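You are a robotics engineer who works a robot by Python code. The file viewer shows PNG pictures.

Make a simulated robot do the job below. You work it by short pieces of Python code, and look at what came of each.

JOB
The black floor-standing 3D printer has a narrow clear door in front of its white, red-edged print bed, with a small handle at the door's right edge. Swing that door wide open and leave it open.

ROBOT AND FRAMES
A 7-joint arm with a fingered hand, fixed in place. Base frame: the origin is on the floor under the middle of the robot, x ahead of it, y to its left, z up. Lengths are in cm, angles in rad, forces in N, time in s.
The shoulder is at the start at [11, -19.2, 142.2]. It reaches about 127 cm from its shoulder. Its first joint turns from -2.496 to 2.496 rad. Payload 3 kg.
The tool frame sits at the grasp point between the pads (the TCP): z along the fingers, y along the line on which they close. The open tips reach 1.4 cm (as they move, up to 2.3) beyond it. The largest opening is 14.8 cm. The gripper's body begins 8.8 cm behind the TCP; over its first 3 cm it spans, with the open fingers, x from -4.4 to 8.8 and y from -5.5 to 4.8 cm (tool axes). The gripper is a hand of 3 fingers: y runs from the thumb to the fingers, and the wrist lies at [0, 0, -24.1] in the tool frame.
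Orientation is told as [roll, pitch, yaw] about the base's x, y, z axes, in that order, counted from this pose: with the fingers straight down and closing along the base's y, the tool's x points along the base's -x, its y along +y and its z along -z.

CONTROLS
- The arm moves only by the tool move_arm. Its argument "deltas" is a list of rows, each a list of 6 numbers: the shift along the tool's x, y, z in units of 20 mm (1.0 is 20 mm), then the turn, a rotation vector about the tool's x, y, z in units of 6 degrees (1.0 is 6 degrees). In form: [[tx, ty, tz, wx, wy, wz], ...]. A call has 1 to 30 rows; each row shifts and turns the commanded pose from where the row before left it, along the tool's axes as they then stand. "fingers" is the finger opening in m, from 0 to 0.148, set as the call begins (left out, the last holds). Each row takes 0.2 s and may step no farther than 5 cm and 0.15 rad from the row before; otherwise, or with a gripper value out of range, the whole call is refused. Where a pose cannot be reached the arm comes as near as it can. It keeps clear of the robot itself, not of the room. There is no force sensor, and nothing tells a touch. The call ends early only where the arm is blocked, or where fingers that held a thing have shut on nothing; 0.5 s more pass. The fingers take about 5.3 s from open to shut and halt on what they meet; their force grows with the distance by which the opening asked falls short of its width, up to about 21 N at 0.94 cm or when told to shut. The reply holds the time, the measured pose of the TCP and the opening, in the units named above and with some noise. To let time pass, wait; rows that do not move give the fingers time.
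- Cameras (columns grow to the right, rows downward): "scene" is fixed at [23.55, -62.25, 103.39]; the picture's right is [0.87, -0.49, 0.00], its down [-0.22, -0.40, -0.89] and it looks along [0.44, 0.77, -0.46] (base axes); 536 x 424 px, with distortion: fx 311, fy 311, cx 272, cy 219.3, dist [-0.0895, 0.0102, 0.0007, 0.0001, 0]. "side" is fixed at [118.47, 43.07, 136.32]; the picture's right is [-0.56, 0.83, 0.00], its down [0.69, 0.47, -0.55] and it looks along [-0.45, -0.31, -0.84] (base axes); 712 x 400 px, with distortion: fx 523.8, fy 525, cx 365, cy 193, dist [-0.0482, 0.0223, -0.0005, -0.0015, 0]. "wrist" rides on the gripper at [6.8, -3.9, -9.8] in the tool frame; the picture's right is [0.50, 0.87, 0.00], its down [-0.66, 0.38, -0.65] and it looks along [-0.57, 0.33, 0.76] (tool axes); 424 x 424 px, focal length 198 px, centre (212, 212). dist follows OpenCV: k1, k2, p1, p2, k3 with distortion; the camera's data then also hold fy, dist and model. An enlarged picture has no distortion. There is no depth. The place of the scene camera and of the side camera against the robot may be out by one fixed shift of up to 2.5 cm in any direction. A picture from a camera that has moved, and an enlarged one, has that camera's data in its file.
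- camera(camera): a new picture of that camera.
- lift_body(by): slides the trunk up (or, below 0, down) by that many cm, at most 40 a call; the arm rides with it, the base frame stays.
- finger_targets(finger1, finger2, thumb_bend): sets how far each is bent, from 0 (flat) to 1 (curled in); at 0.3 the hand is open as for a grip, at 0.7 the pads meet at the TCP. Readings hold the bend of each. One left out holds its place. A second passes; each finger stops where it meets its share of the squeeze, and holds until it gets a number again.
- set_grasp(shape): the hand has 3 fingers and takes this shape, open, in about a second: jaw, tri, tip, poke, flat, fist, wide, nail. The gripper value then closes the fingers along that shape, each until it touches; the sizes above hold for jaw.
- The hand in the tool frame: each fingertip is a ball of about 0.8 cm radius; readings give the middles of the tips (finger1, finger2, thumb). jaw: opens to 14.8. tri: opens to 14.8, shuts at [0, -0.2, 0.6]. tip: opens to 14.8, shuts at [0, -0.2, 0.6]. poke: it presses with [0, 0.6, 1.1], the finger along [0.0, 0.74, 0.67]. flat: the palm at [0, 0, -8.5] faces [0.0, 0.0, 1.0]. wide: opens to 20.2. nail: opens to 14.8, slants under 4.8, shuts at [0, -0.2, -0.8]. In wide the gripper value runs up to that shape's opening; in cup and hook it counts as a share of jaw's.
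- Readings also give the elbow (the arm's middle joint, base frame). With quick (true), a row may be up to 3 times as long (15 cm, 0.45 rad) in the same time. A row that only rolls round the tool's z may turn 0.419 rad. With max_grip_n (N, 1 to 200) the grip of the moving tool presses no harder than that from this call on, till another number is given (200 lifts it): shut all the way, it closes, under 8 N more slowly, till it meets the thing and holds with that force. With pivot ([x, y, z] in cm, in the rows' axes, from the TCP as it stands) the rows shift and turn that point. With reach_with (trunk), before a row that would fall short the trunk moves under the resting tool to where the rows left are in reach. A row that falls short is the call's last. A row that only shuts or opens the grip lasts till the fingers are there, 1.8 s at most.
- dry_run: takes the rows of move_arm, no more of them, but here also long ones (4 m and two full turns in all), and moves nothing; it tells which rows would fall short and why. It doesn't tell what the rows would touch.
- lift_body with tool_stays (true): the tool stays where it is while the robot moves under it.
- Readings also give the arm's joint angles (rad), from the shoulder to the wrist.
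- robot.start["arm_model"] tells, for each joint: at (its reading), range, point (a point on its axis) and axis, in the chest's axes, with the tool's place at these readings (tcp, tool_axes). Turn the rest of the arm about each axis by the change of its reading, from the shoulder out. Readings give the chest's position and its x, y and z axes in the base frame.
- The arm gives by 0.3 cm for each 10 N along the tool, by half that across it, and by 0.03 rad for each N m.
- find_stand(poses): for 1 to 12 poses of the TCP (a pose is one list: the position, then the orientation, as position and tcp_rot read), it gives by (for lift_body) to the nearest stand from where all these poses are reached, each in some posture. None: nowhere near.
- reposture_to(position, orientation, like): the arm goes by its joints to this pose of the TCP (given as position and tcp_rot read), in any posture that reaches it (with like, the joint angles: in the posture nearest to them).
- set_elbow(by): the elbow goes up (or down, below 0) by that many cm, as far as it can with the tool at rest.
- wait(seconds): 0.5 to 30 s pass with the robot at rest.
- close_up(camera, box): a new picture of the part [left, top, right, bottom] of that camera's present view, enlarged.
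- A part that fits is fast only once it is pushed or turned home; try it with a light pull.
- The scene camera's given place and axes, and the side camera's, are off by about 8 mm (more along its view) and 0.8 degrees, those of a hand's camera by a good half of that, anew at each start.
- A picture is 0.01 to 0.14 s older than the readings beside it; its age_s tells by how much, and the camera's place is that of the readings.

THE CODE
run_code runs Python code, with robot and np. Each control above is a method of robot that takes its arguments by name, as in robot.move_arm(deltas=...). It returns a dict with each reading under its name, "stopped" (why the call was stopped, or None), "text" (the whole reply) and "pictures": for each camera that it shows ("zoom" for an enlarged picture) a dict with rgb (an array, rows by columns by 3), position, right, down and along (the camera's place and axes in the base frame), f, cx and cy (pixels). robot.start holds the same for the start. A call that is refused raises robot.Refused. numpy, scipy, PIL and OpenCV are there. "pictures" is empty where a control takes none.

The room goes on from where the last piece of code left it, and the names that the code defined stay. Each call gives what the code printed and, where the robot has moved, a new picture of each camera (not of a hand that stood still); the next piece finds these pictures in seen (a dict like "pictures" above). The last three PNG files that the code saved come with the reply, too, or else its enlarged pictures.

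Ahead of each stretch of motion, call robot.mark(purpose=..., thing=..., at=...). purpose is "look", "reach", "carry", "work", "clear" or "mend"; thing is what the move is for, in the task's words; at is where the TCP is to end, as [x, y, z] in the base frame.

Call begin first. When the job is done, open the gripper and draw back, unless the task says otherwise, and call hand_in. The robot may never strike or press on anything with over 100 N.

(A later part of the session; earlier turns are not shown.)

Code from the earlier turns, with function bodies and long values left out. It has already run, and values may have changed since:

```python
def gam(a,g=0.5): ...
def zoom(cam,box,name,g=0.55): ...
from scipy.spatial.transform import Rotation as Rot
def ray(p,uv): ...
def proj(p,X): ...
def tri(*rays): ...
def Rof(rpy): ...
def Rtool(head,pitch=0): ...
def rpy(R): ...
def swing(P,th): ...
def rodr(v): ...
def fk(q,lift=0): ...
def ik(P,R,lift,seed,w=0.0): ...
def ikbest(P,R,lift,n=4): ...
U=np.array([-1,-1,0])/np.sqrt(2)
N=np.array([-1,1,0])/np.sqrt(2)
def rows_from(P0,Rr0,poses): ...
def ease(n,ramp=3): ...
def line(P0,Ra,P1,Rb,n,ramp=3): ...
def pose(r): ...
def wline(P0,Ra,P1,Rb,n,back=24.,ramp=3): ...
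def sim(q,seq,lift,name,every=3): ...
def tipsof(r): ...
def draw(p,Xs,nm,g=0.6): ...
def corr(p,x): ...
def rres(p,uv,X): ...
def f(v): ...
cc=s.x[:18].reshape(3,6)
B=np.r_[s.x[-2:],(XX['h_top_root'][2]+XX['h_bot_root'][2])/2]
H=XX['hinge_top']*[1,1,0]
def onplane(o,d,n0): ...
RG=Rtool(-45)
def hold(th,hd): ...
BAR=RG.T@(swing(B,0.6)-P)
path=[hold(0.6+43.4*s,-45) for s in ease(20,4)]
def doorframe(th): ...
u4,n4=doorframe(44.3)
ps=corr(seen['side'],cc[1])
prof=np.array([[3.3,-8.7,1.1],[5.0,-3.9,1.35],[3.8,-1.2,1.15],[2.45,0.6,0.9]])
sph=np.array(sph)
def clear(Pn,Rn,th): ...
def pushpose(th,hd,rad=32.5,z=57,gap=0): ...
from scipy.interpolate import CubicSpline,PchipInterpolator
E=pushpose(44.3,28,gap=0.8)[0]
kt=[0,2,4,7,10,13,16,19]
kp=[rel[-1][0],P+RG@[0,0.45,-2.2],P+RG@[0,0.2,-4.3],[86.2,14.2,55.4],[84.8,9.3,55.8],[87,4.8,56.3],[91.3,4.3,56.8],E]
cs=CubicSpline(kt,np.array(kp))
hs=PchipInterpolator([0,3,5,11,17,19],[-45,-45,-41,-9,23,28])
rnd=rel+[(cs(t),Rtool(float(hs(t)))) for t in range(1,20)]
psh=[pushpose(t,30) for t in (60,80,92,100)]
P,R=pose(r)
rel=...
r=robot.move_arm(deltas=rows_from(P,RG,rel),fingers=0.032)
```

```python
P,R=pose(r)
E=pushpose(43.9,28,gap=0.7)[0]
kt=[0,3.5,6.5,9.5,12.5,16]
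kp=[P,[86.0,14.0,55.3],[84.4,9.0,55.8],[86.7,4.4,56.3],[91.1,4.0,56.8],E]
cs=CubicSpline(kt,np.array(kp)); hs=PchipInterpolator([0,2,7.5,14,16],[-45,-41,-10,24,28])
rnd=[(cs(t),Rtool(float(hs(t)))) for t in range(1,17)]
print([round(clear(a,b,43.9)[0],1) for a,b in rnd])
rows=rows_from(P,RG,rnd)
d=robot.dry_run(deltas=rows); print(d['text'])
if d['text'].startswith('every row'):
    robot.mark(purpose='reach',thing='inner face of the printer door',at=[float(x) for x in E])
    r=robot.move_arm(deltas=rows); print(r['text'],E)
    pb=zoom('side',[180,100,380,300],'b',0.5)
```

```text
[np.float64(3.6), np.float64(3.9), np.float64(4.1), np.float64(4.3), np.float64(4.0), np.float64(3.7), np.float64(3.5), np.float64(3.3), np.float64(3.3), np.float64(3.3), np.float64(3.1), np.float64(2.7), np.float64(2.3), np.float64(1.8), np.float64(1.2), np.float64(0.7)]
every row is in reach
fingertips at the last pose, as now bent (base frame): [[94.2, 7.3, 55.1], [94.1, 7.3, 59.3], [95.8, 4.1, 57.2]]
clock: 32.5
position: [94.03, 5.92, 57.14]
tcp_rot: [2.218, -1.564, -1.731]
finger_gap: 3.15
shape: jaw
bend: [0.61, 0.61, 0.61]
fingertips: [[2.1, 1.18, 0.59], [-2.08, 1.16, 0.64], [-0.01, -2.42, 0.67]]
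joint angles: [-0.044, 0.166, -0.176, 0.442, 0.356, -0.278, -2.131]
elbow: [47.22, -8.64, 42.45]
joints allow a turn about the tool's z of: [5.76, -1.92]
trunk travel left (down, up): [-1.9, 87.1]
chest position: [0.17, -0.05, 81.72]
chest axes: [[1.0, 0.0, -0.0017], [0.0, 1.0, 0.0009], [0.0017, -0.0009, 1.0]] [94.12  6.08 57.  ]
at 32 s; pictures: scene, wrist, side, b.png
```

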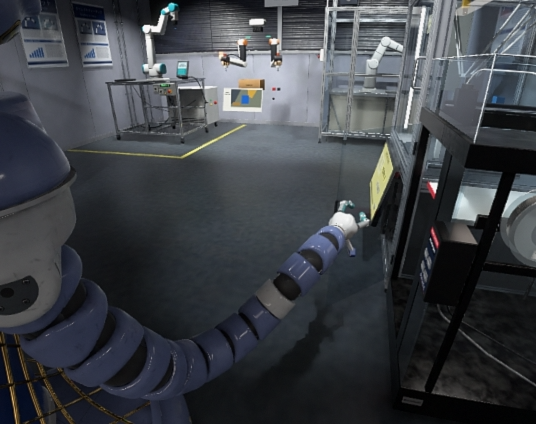

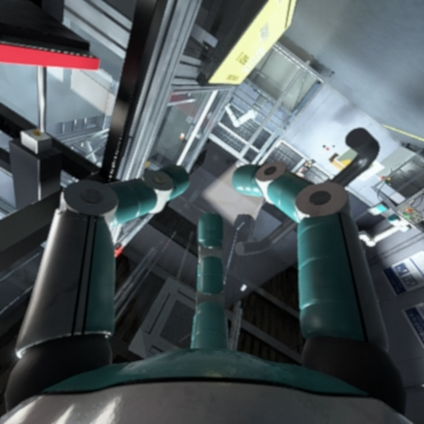

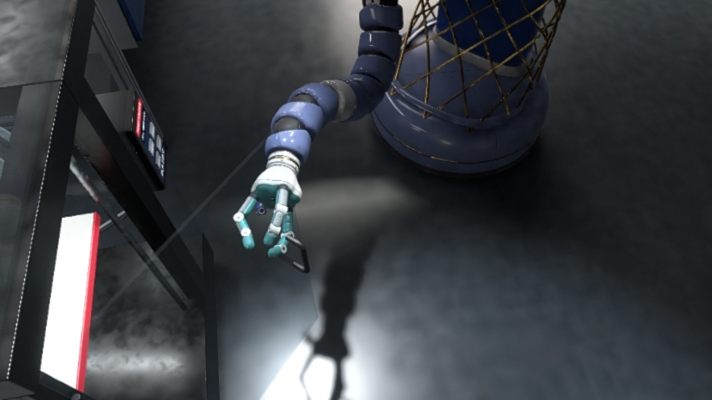

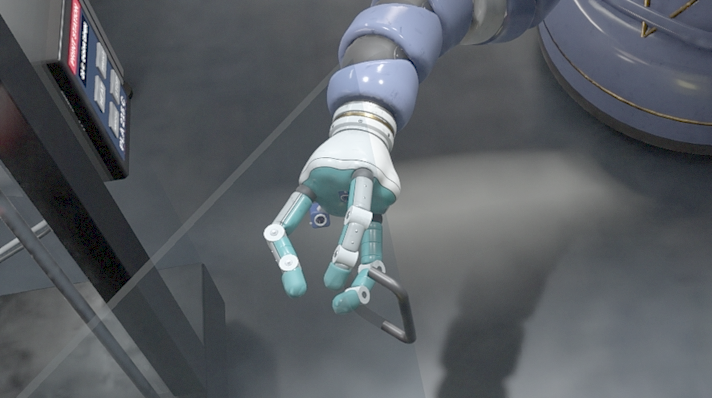

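```python
P,R=pose(r)
psh=[pushpose(42.6+(88-42.6)*s_,28+3*s_,rad=32.5+0.7*s_,z=57+2*s_) for s_ in ease(28,5)]
rows=rows_from(P,Rtool(28),psh)
d=robot.dry_run(deltas=rows); print(d['text'])
if d['text'].startswith('every row'):
    robot.mark(purpose='work',thing='printer door',at=[float(x) for x in psh[-1][0]])
    r=robot.move_arm(deltas=rows); print(r['text'],psh[-1][0])
    pb=zoom('side',[330,280,490,400],'b',0.6)
    pa=zoom('scene',[290,100,440,260],'a',0.6)
```

```text
every row is in reach
fingertips at the last pose, as now bent (base frame): [[100.4, 32.6, 57.1], [100.4, 32.6, 61.3], [102.3, 29.5, 59.2]]
clock: 38.5
position: [100.57, 31.36, 59.24]
tcp_rot: [1.849, -1.567, -1.311]
finger_gap: 3.14
shape: jaw
bend: [0.61, 0.61, 0.61]
fingertips: [[1.98, 1.22, 0.62], [-2.08, 1.16, 0.64], [-0.01, -2.42, 0.67]]
joint angles: [-0.178, 0.314, -0.25, 0.229, -0.162, -0.112, -1.702]
elbow: [53.94, 5.03, 51.76]
joints allow a turn about the tool's z of: [4.712, -4.538]
trunk travel left (down, up): [-1.9, 87.1]
chest position: [0.19, 0.0, 81.67]
chest axes: [[1.0, 0.0, -0.002], [0.0, 1.0, 0.0003], [0.002, -0.0003, 1.0]] [100.38  31.28  59.  ]
at 38 s; pictures: scene, wrist, side, b.png, a.png
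```

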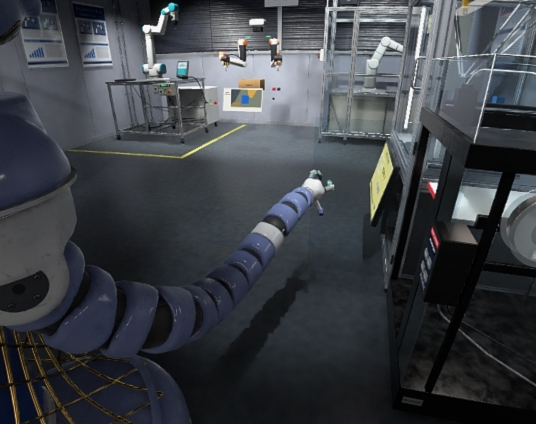

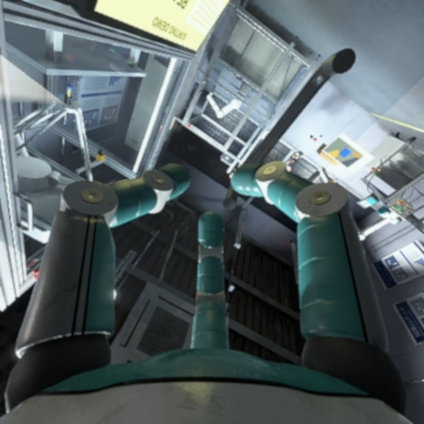

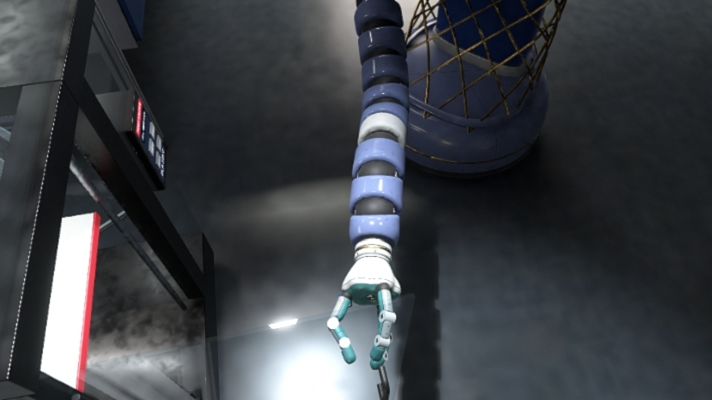

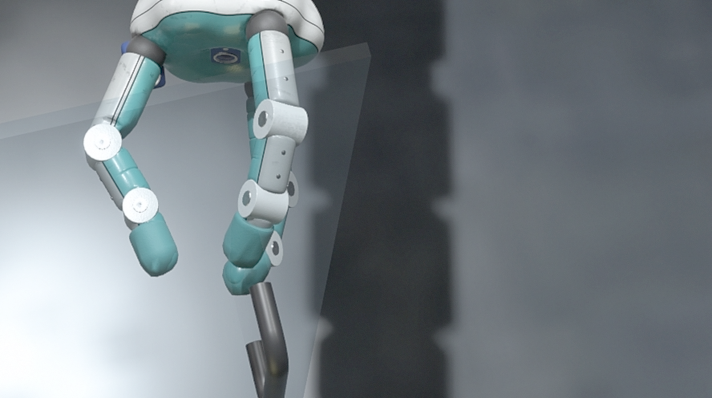

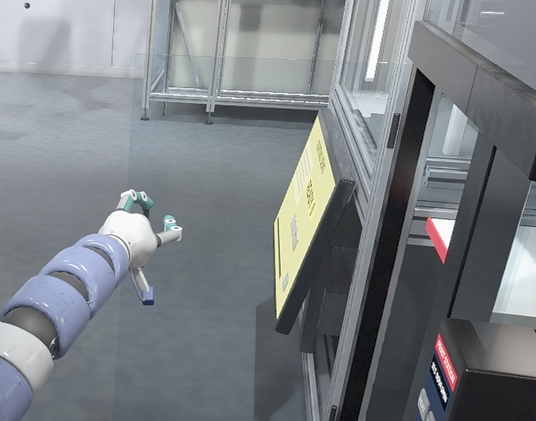

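```python
def ang_top(p,uv,z=83.9):
    o,d=ray(corr(p,cc[1]),uv); X=o+d*(z-o[2])/d[2]-H
    return 225-np.degrees(np.arctan2(X[1],X[0]))%360+1.0,np.hypot(X[0],X[1])
print('door',ang_top(pb,(368,50)))
P,R=pose(r)
psh=[pushpose(88.3+(92.3-88.3)*s_,31,rad=33.2,z=59.2) for s_ in ease(5,1)]
robot.mark(purpose='work',thing='printer door',at=[float(x) for x in psh[-1][0]])
r=robot.move_arm(deltas=rows_from(P,Rtool(31),psh)); print(r['text'],psh[-1][0])
pb=zoom('side',[330,280,490,400],'b',0.6)
```

```text
door (np.float64(87.8599710370577), np.float64(38.163074698845385))
clock: 39.8
position: [101.96, 33.23, 59.16]
tcp_rot: [2.165, -1.568, -1.626]
finger_gap: 3.14
shape: jaw
bend: [0.61, 0.61, 0.61]
fingertips: [[1.98, 1.22, 0.62], [-2.08, 1.16, 0.64], [-0.01, -2.42, 0.67]]
joint angles: [-0.241, 0.34, -0.204, 0.195, -0.208, -0.087, -1.578]
elbow: [55.33, 5.43, 53.41]
joints allow a turn about the tool's z of: [6.283, -4.538]
trunk travel left (down, up): [-1.9, 87.1]
chest position: [0.2, 0.0, 81.67]
chest axes: [[1.0, -0.0001, -0.0021], [0.0001, 1.0, 0.0002], [0.0021, -0.0002, 1.0]] [102.05  33.23  59.2 ]
at 40 s; pictures: scene, wrist, side, b.png
```

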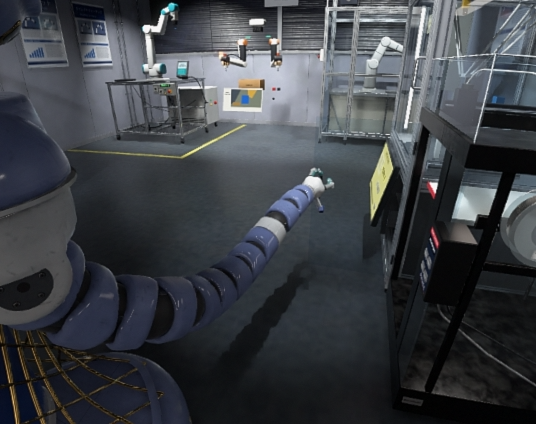

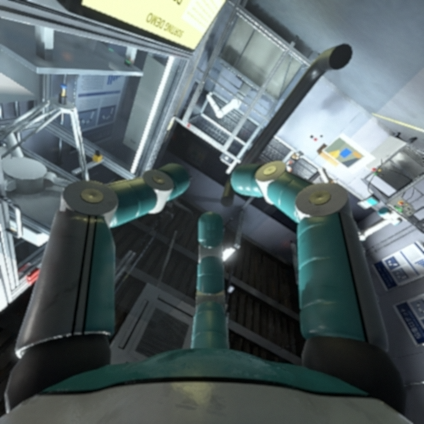

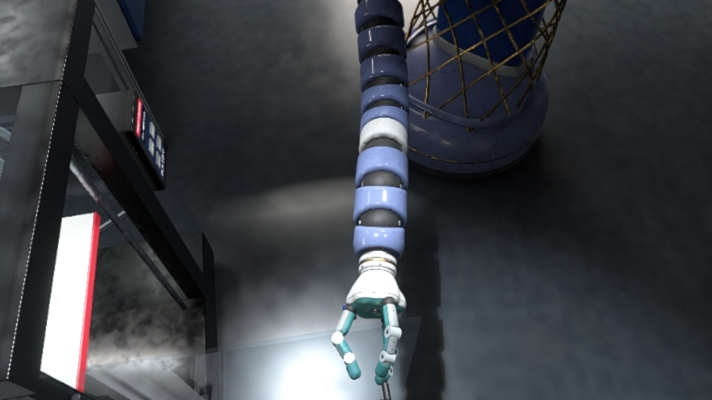

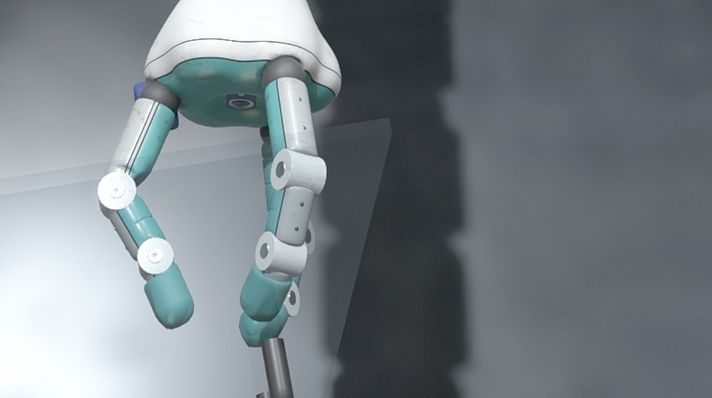

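```python
print('door',ang_top(pb,(390,126)))
P,R=pose(r)
psh=[pushpose(92.3+(98-92.3)*s_,31,rad=33.2,z=59.2) for s_ in ease(7,2)]
robot.mark(purpose='work',thing='printer door',at=[float(x) for x in psh[-1][0]])
r=robot.move_arm(deltas=rows_from(P,Rtool(31),psh)); print(r['text'],psh[-1][0])
pb=zoom('side',[330,280,490,400],'b',0.6)
```

```text
door (np.float64(91.77961721615304), np.float64(38.18851362821968))
clock: 42.8
position: [103.25, 34.57, 59.19]
tcp_rot: [0.898, -1.562, -0.351]
finger_gap: 3.3
shape: jaw
bend: [0.59, 0.59, 0.61]
fingertips: [[2.18, 1.8, 0.7], [-2.54, 1.32, 0.82], [-0.01, -2.53, 0.59]]
joint angles: [-0.251, 0.367, -0.192, 0.161, -0.227, -0.068, -1.511]
elbow: [56.76, 5.92, 54.99]
joints allow a turn about the tool's z of: [6.283, -4.363]
trunk travel left (down, up): [-2.0, 87.0]
chest position: [0.2, -0.01, 81.67]
chest axes: [[1.0, 0.0003, -0.0019], [-0.0003, 1.0, 0.0005], [0.0019, -0.0005, 1.0]]
stopped in row 7: the arm was blocked; the commanded pose is now the measured one [104.51  35.62  59.2 ]
at 43 s; pictures: scene, wrist, side, b.png
```

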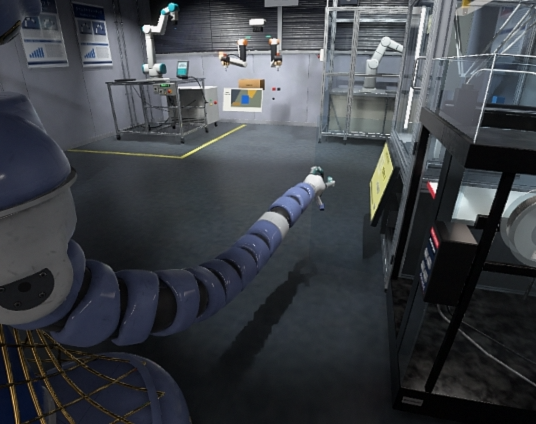

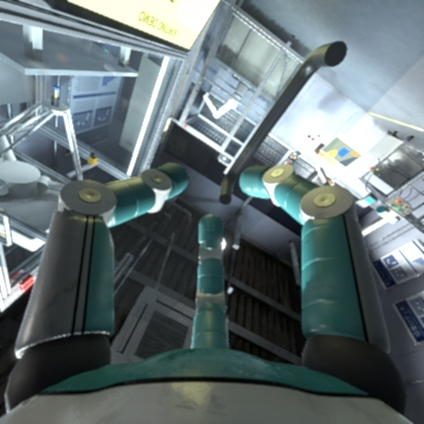

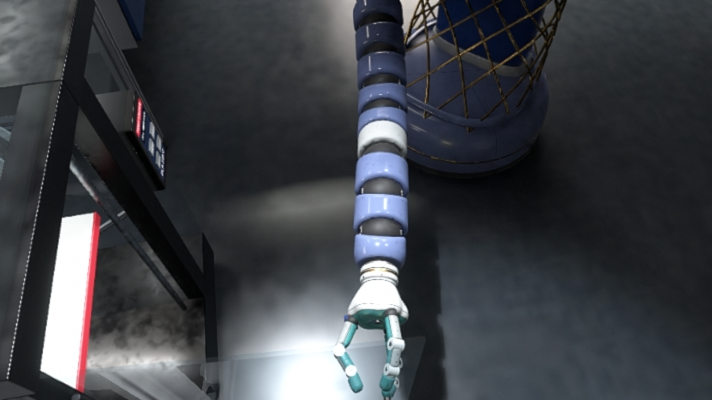

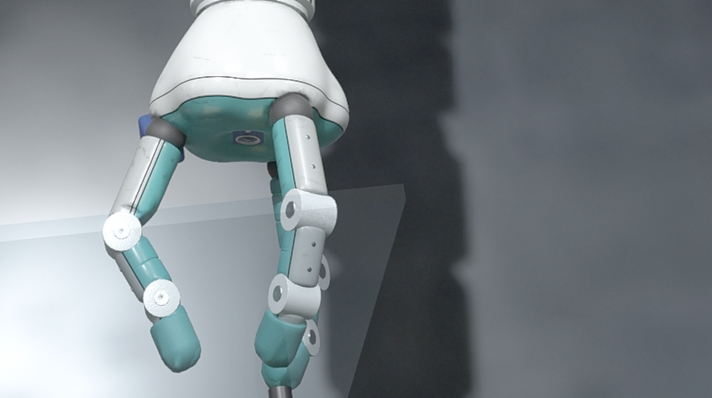

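```python
print('door',ang_top(pb,(405,191)))
P,R=pose(r)
T=P-24*Rtool(31)[:,2]
rows=rows_from(P,R,line(P,R,T,R,14,3))
d=robot.dry_run(deltas=rows); print(d['text'])
if d['text'].startswith('every row'):
    robot.mark(purpose='clear',thing='printer door',at=[float(x) for x in T])
    r=robot.move_arm(deltas=rows,fingers=0.148); print(r['text'])
pb=zoom('side',[330,280,490,400],'b',0.6)
pa=zoom('scene',[280,100,480,330],'a',0.6)
```

```text
door (np.float64(94.94161832155396), np.float64(38.22401909872027))
every row is in reach
fingertips at the last pose, as now bent (base frame): [[82.3, 23.9, 57.1], [82.6, 23.6, 61.8], [84.4, 20.2, 59.3]]
clock: 46.0
position: [82.62, 22.2, 59.2]
tcp_rot: [1.088, -1.561, -0.538]
finger_gap: 14.77
shape: jaw
bend: [0.3, 0.3, 0.3]
fingertips: [[7.08, 4.15, 0.61], [-7.08, 4.09, 0.6], [-0.03, -8.24, 0.56]]
joint angles: [-0.325, 0.133, -0.328, 0.496, -0.073, -0.288, -2.115]
elbow: [36.76, 5.05, 44.05]
joints allow a turn about the tool's z of: [5.585, -2.443]
trunk travel left (down, up): [-2.0, 87.0]
chest position: [0.17, -0.01, 81.56]
chest axes: [[1.0, 0.0, -0.0013], [0.0, 1.0, 0.0004], [0.0013, -0.0004, 1.0]]
at 46 s; pictures: scene, wrist, side, b.png, a.png
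```

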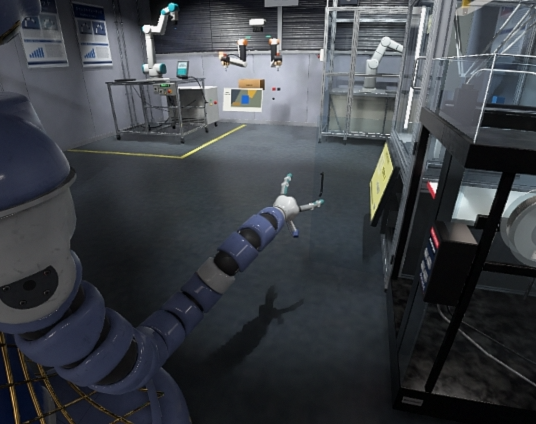

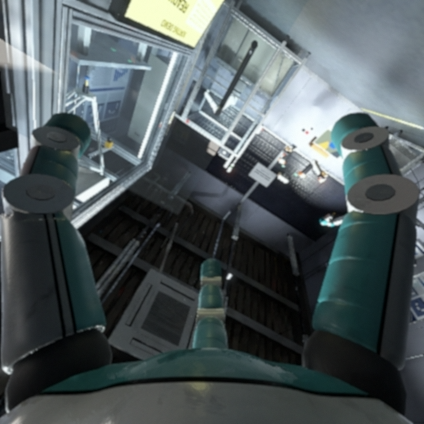

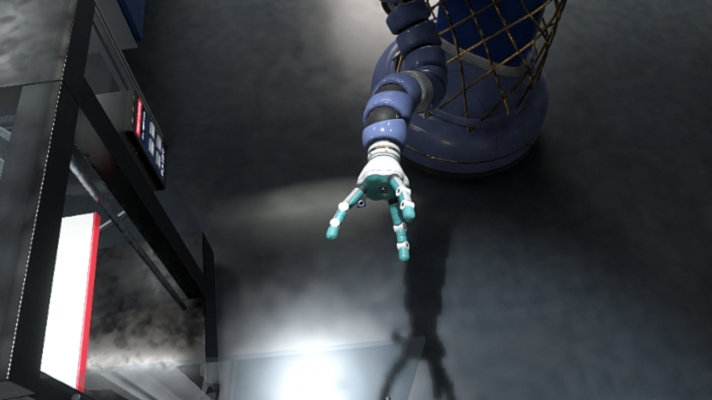

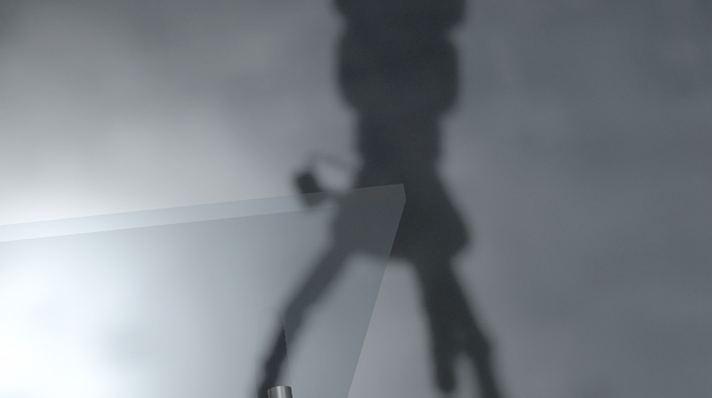

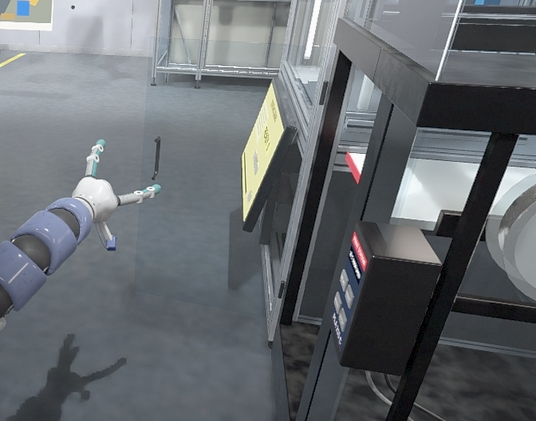

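Request:
hand_in()

```text
Handed in.
```

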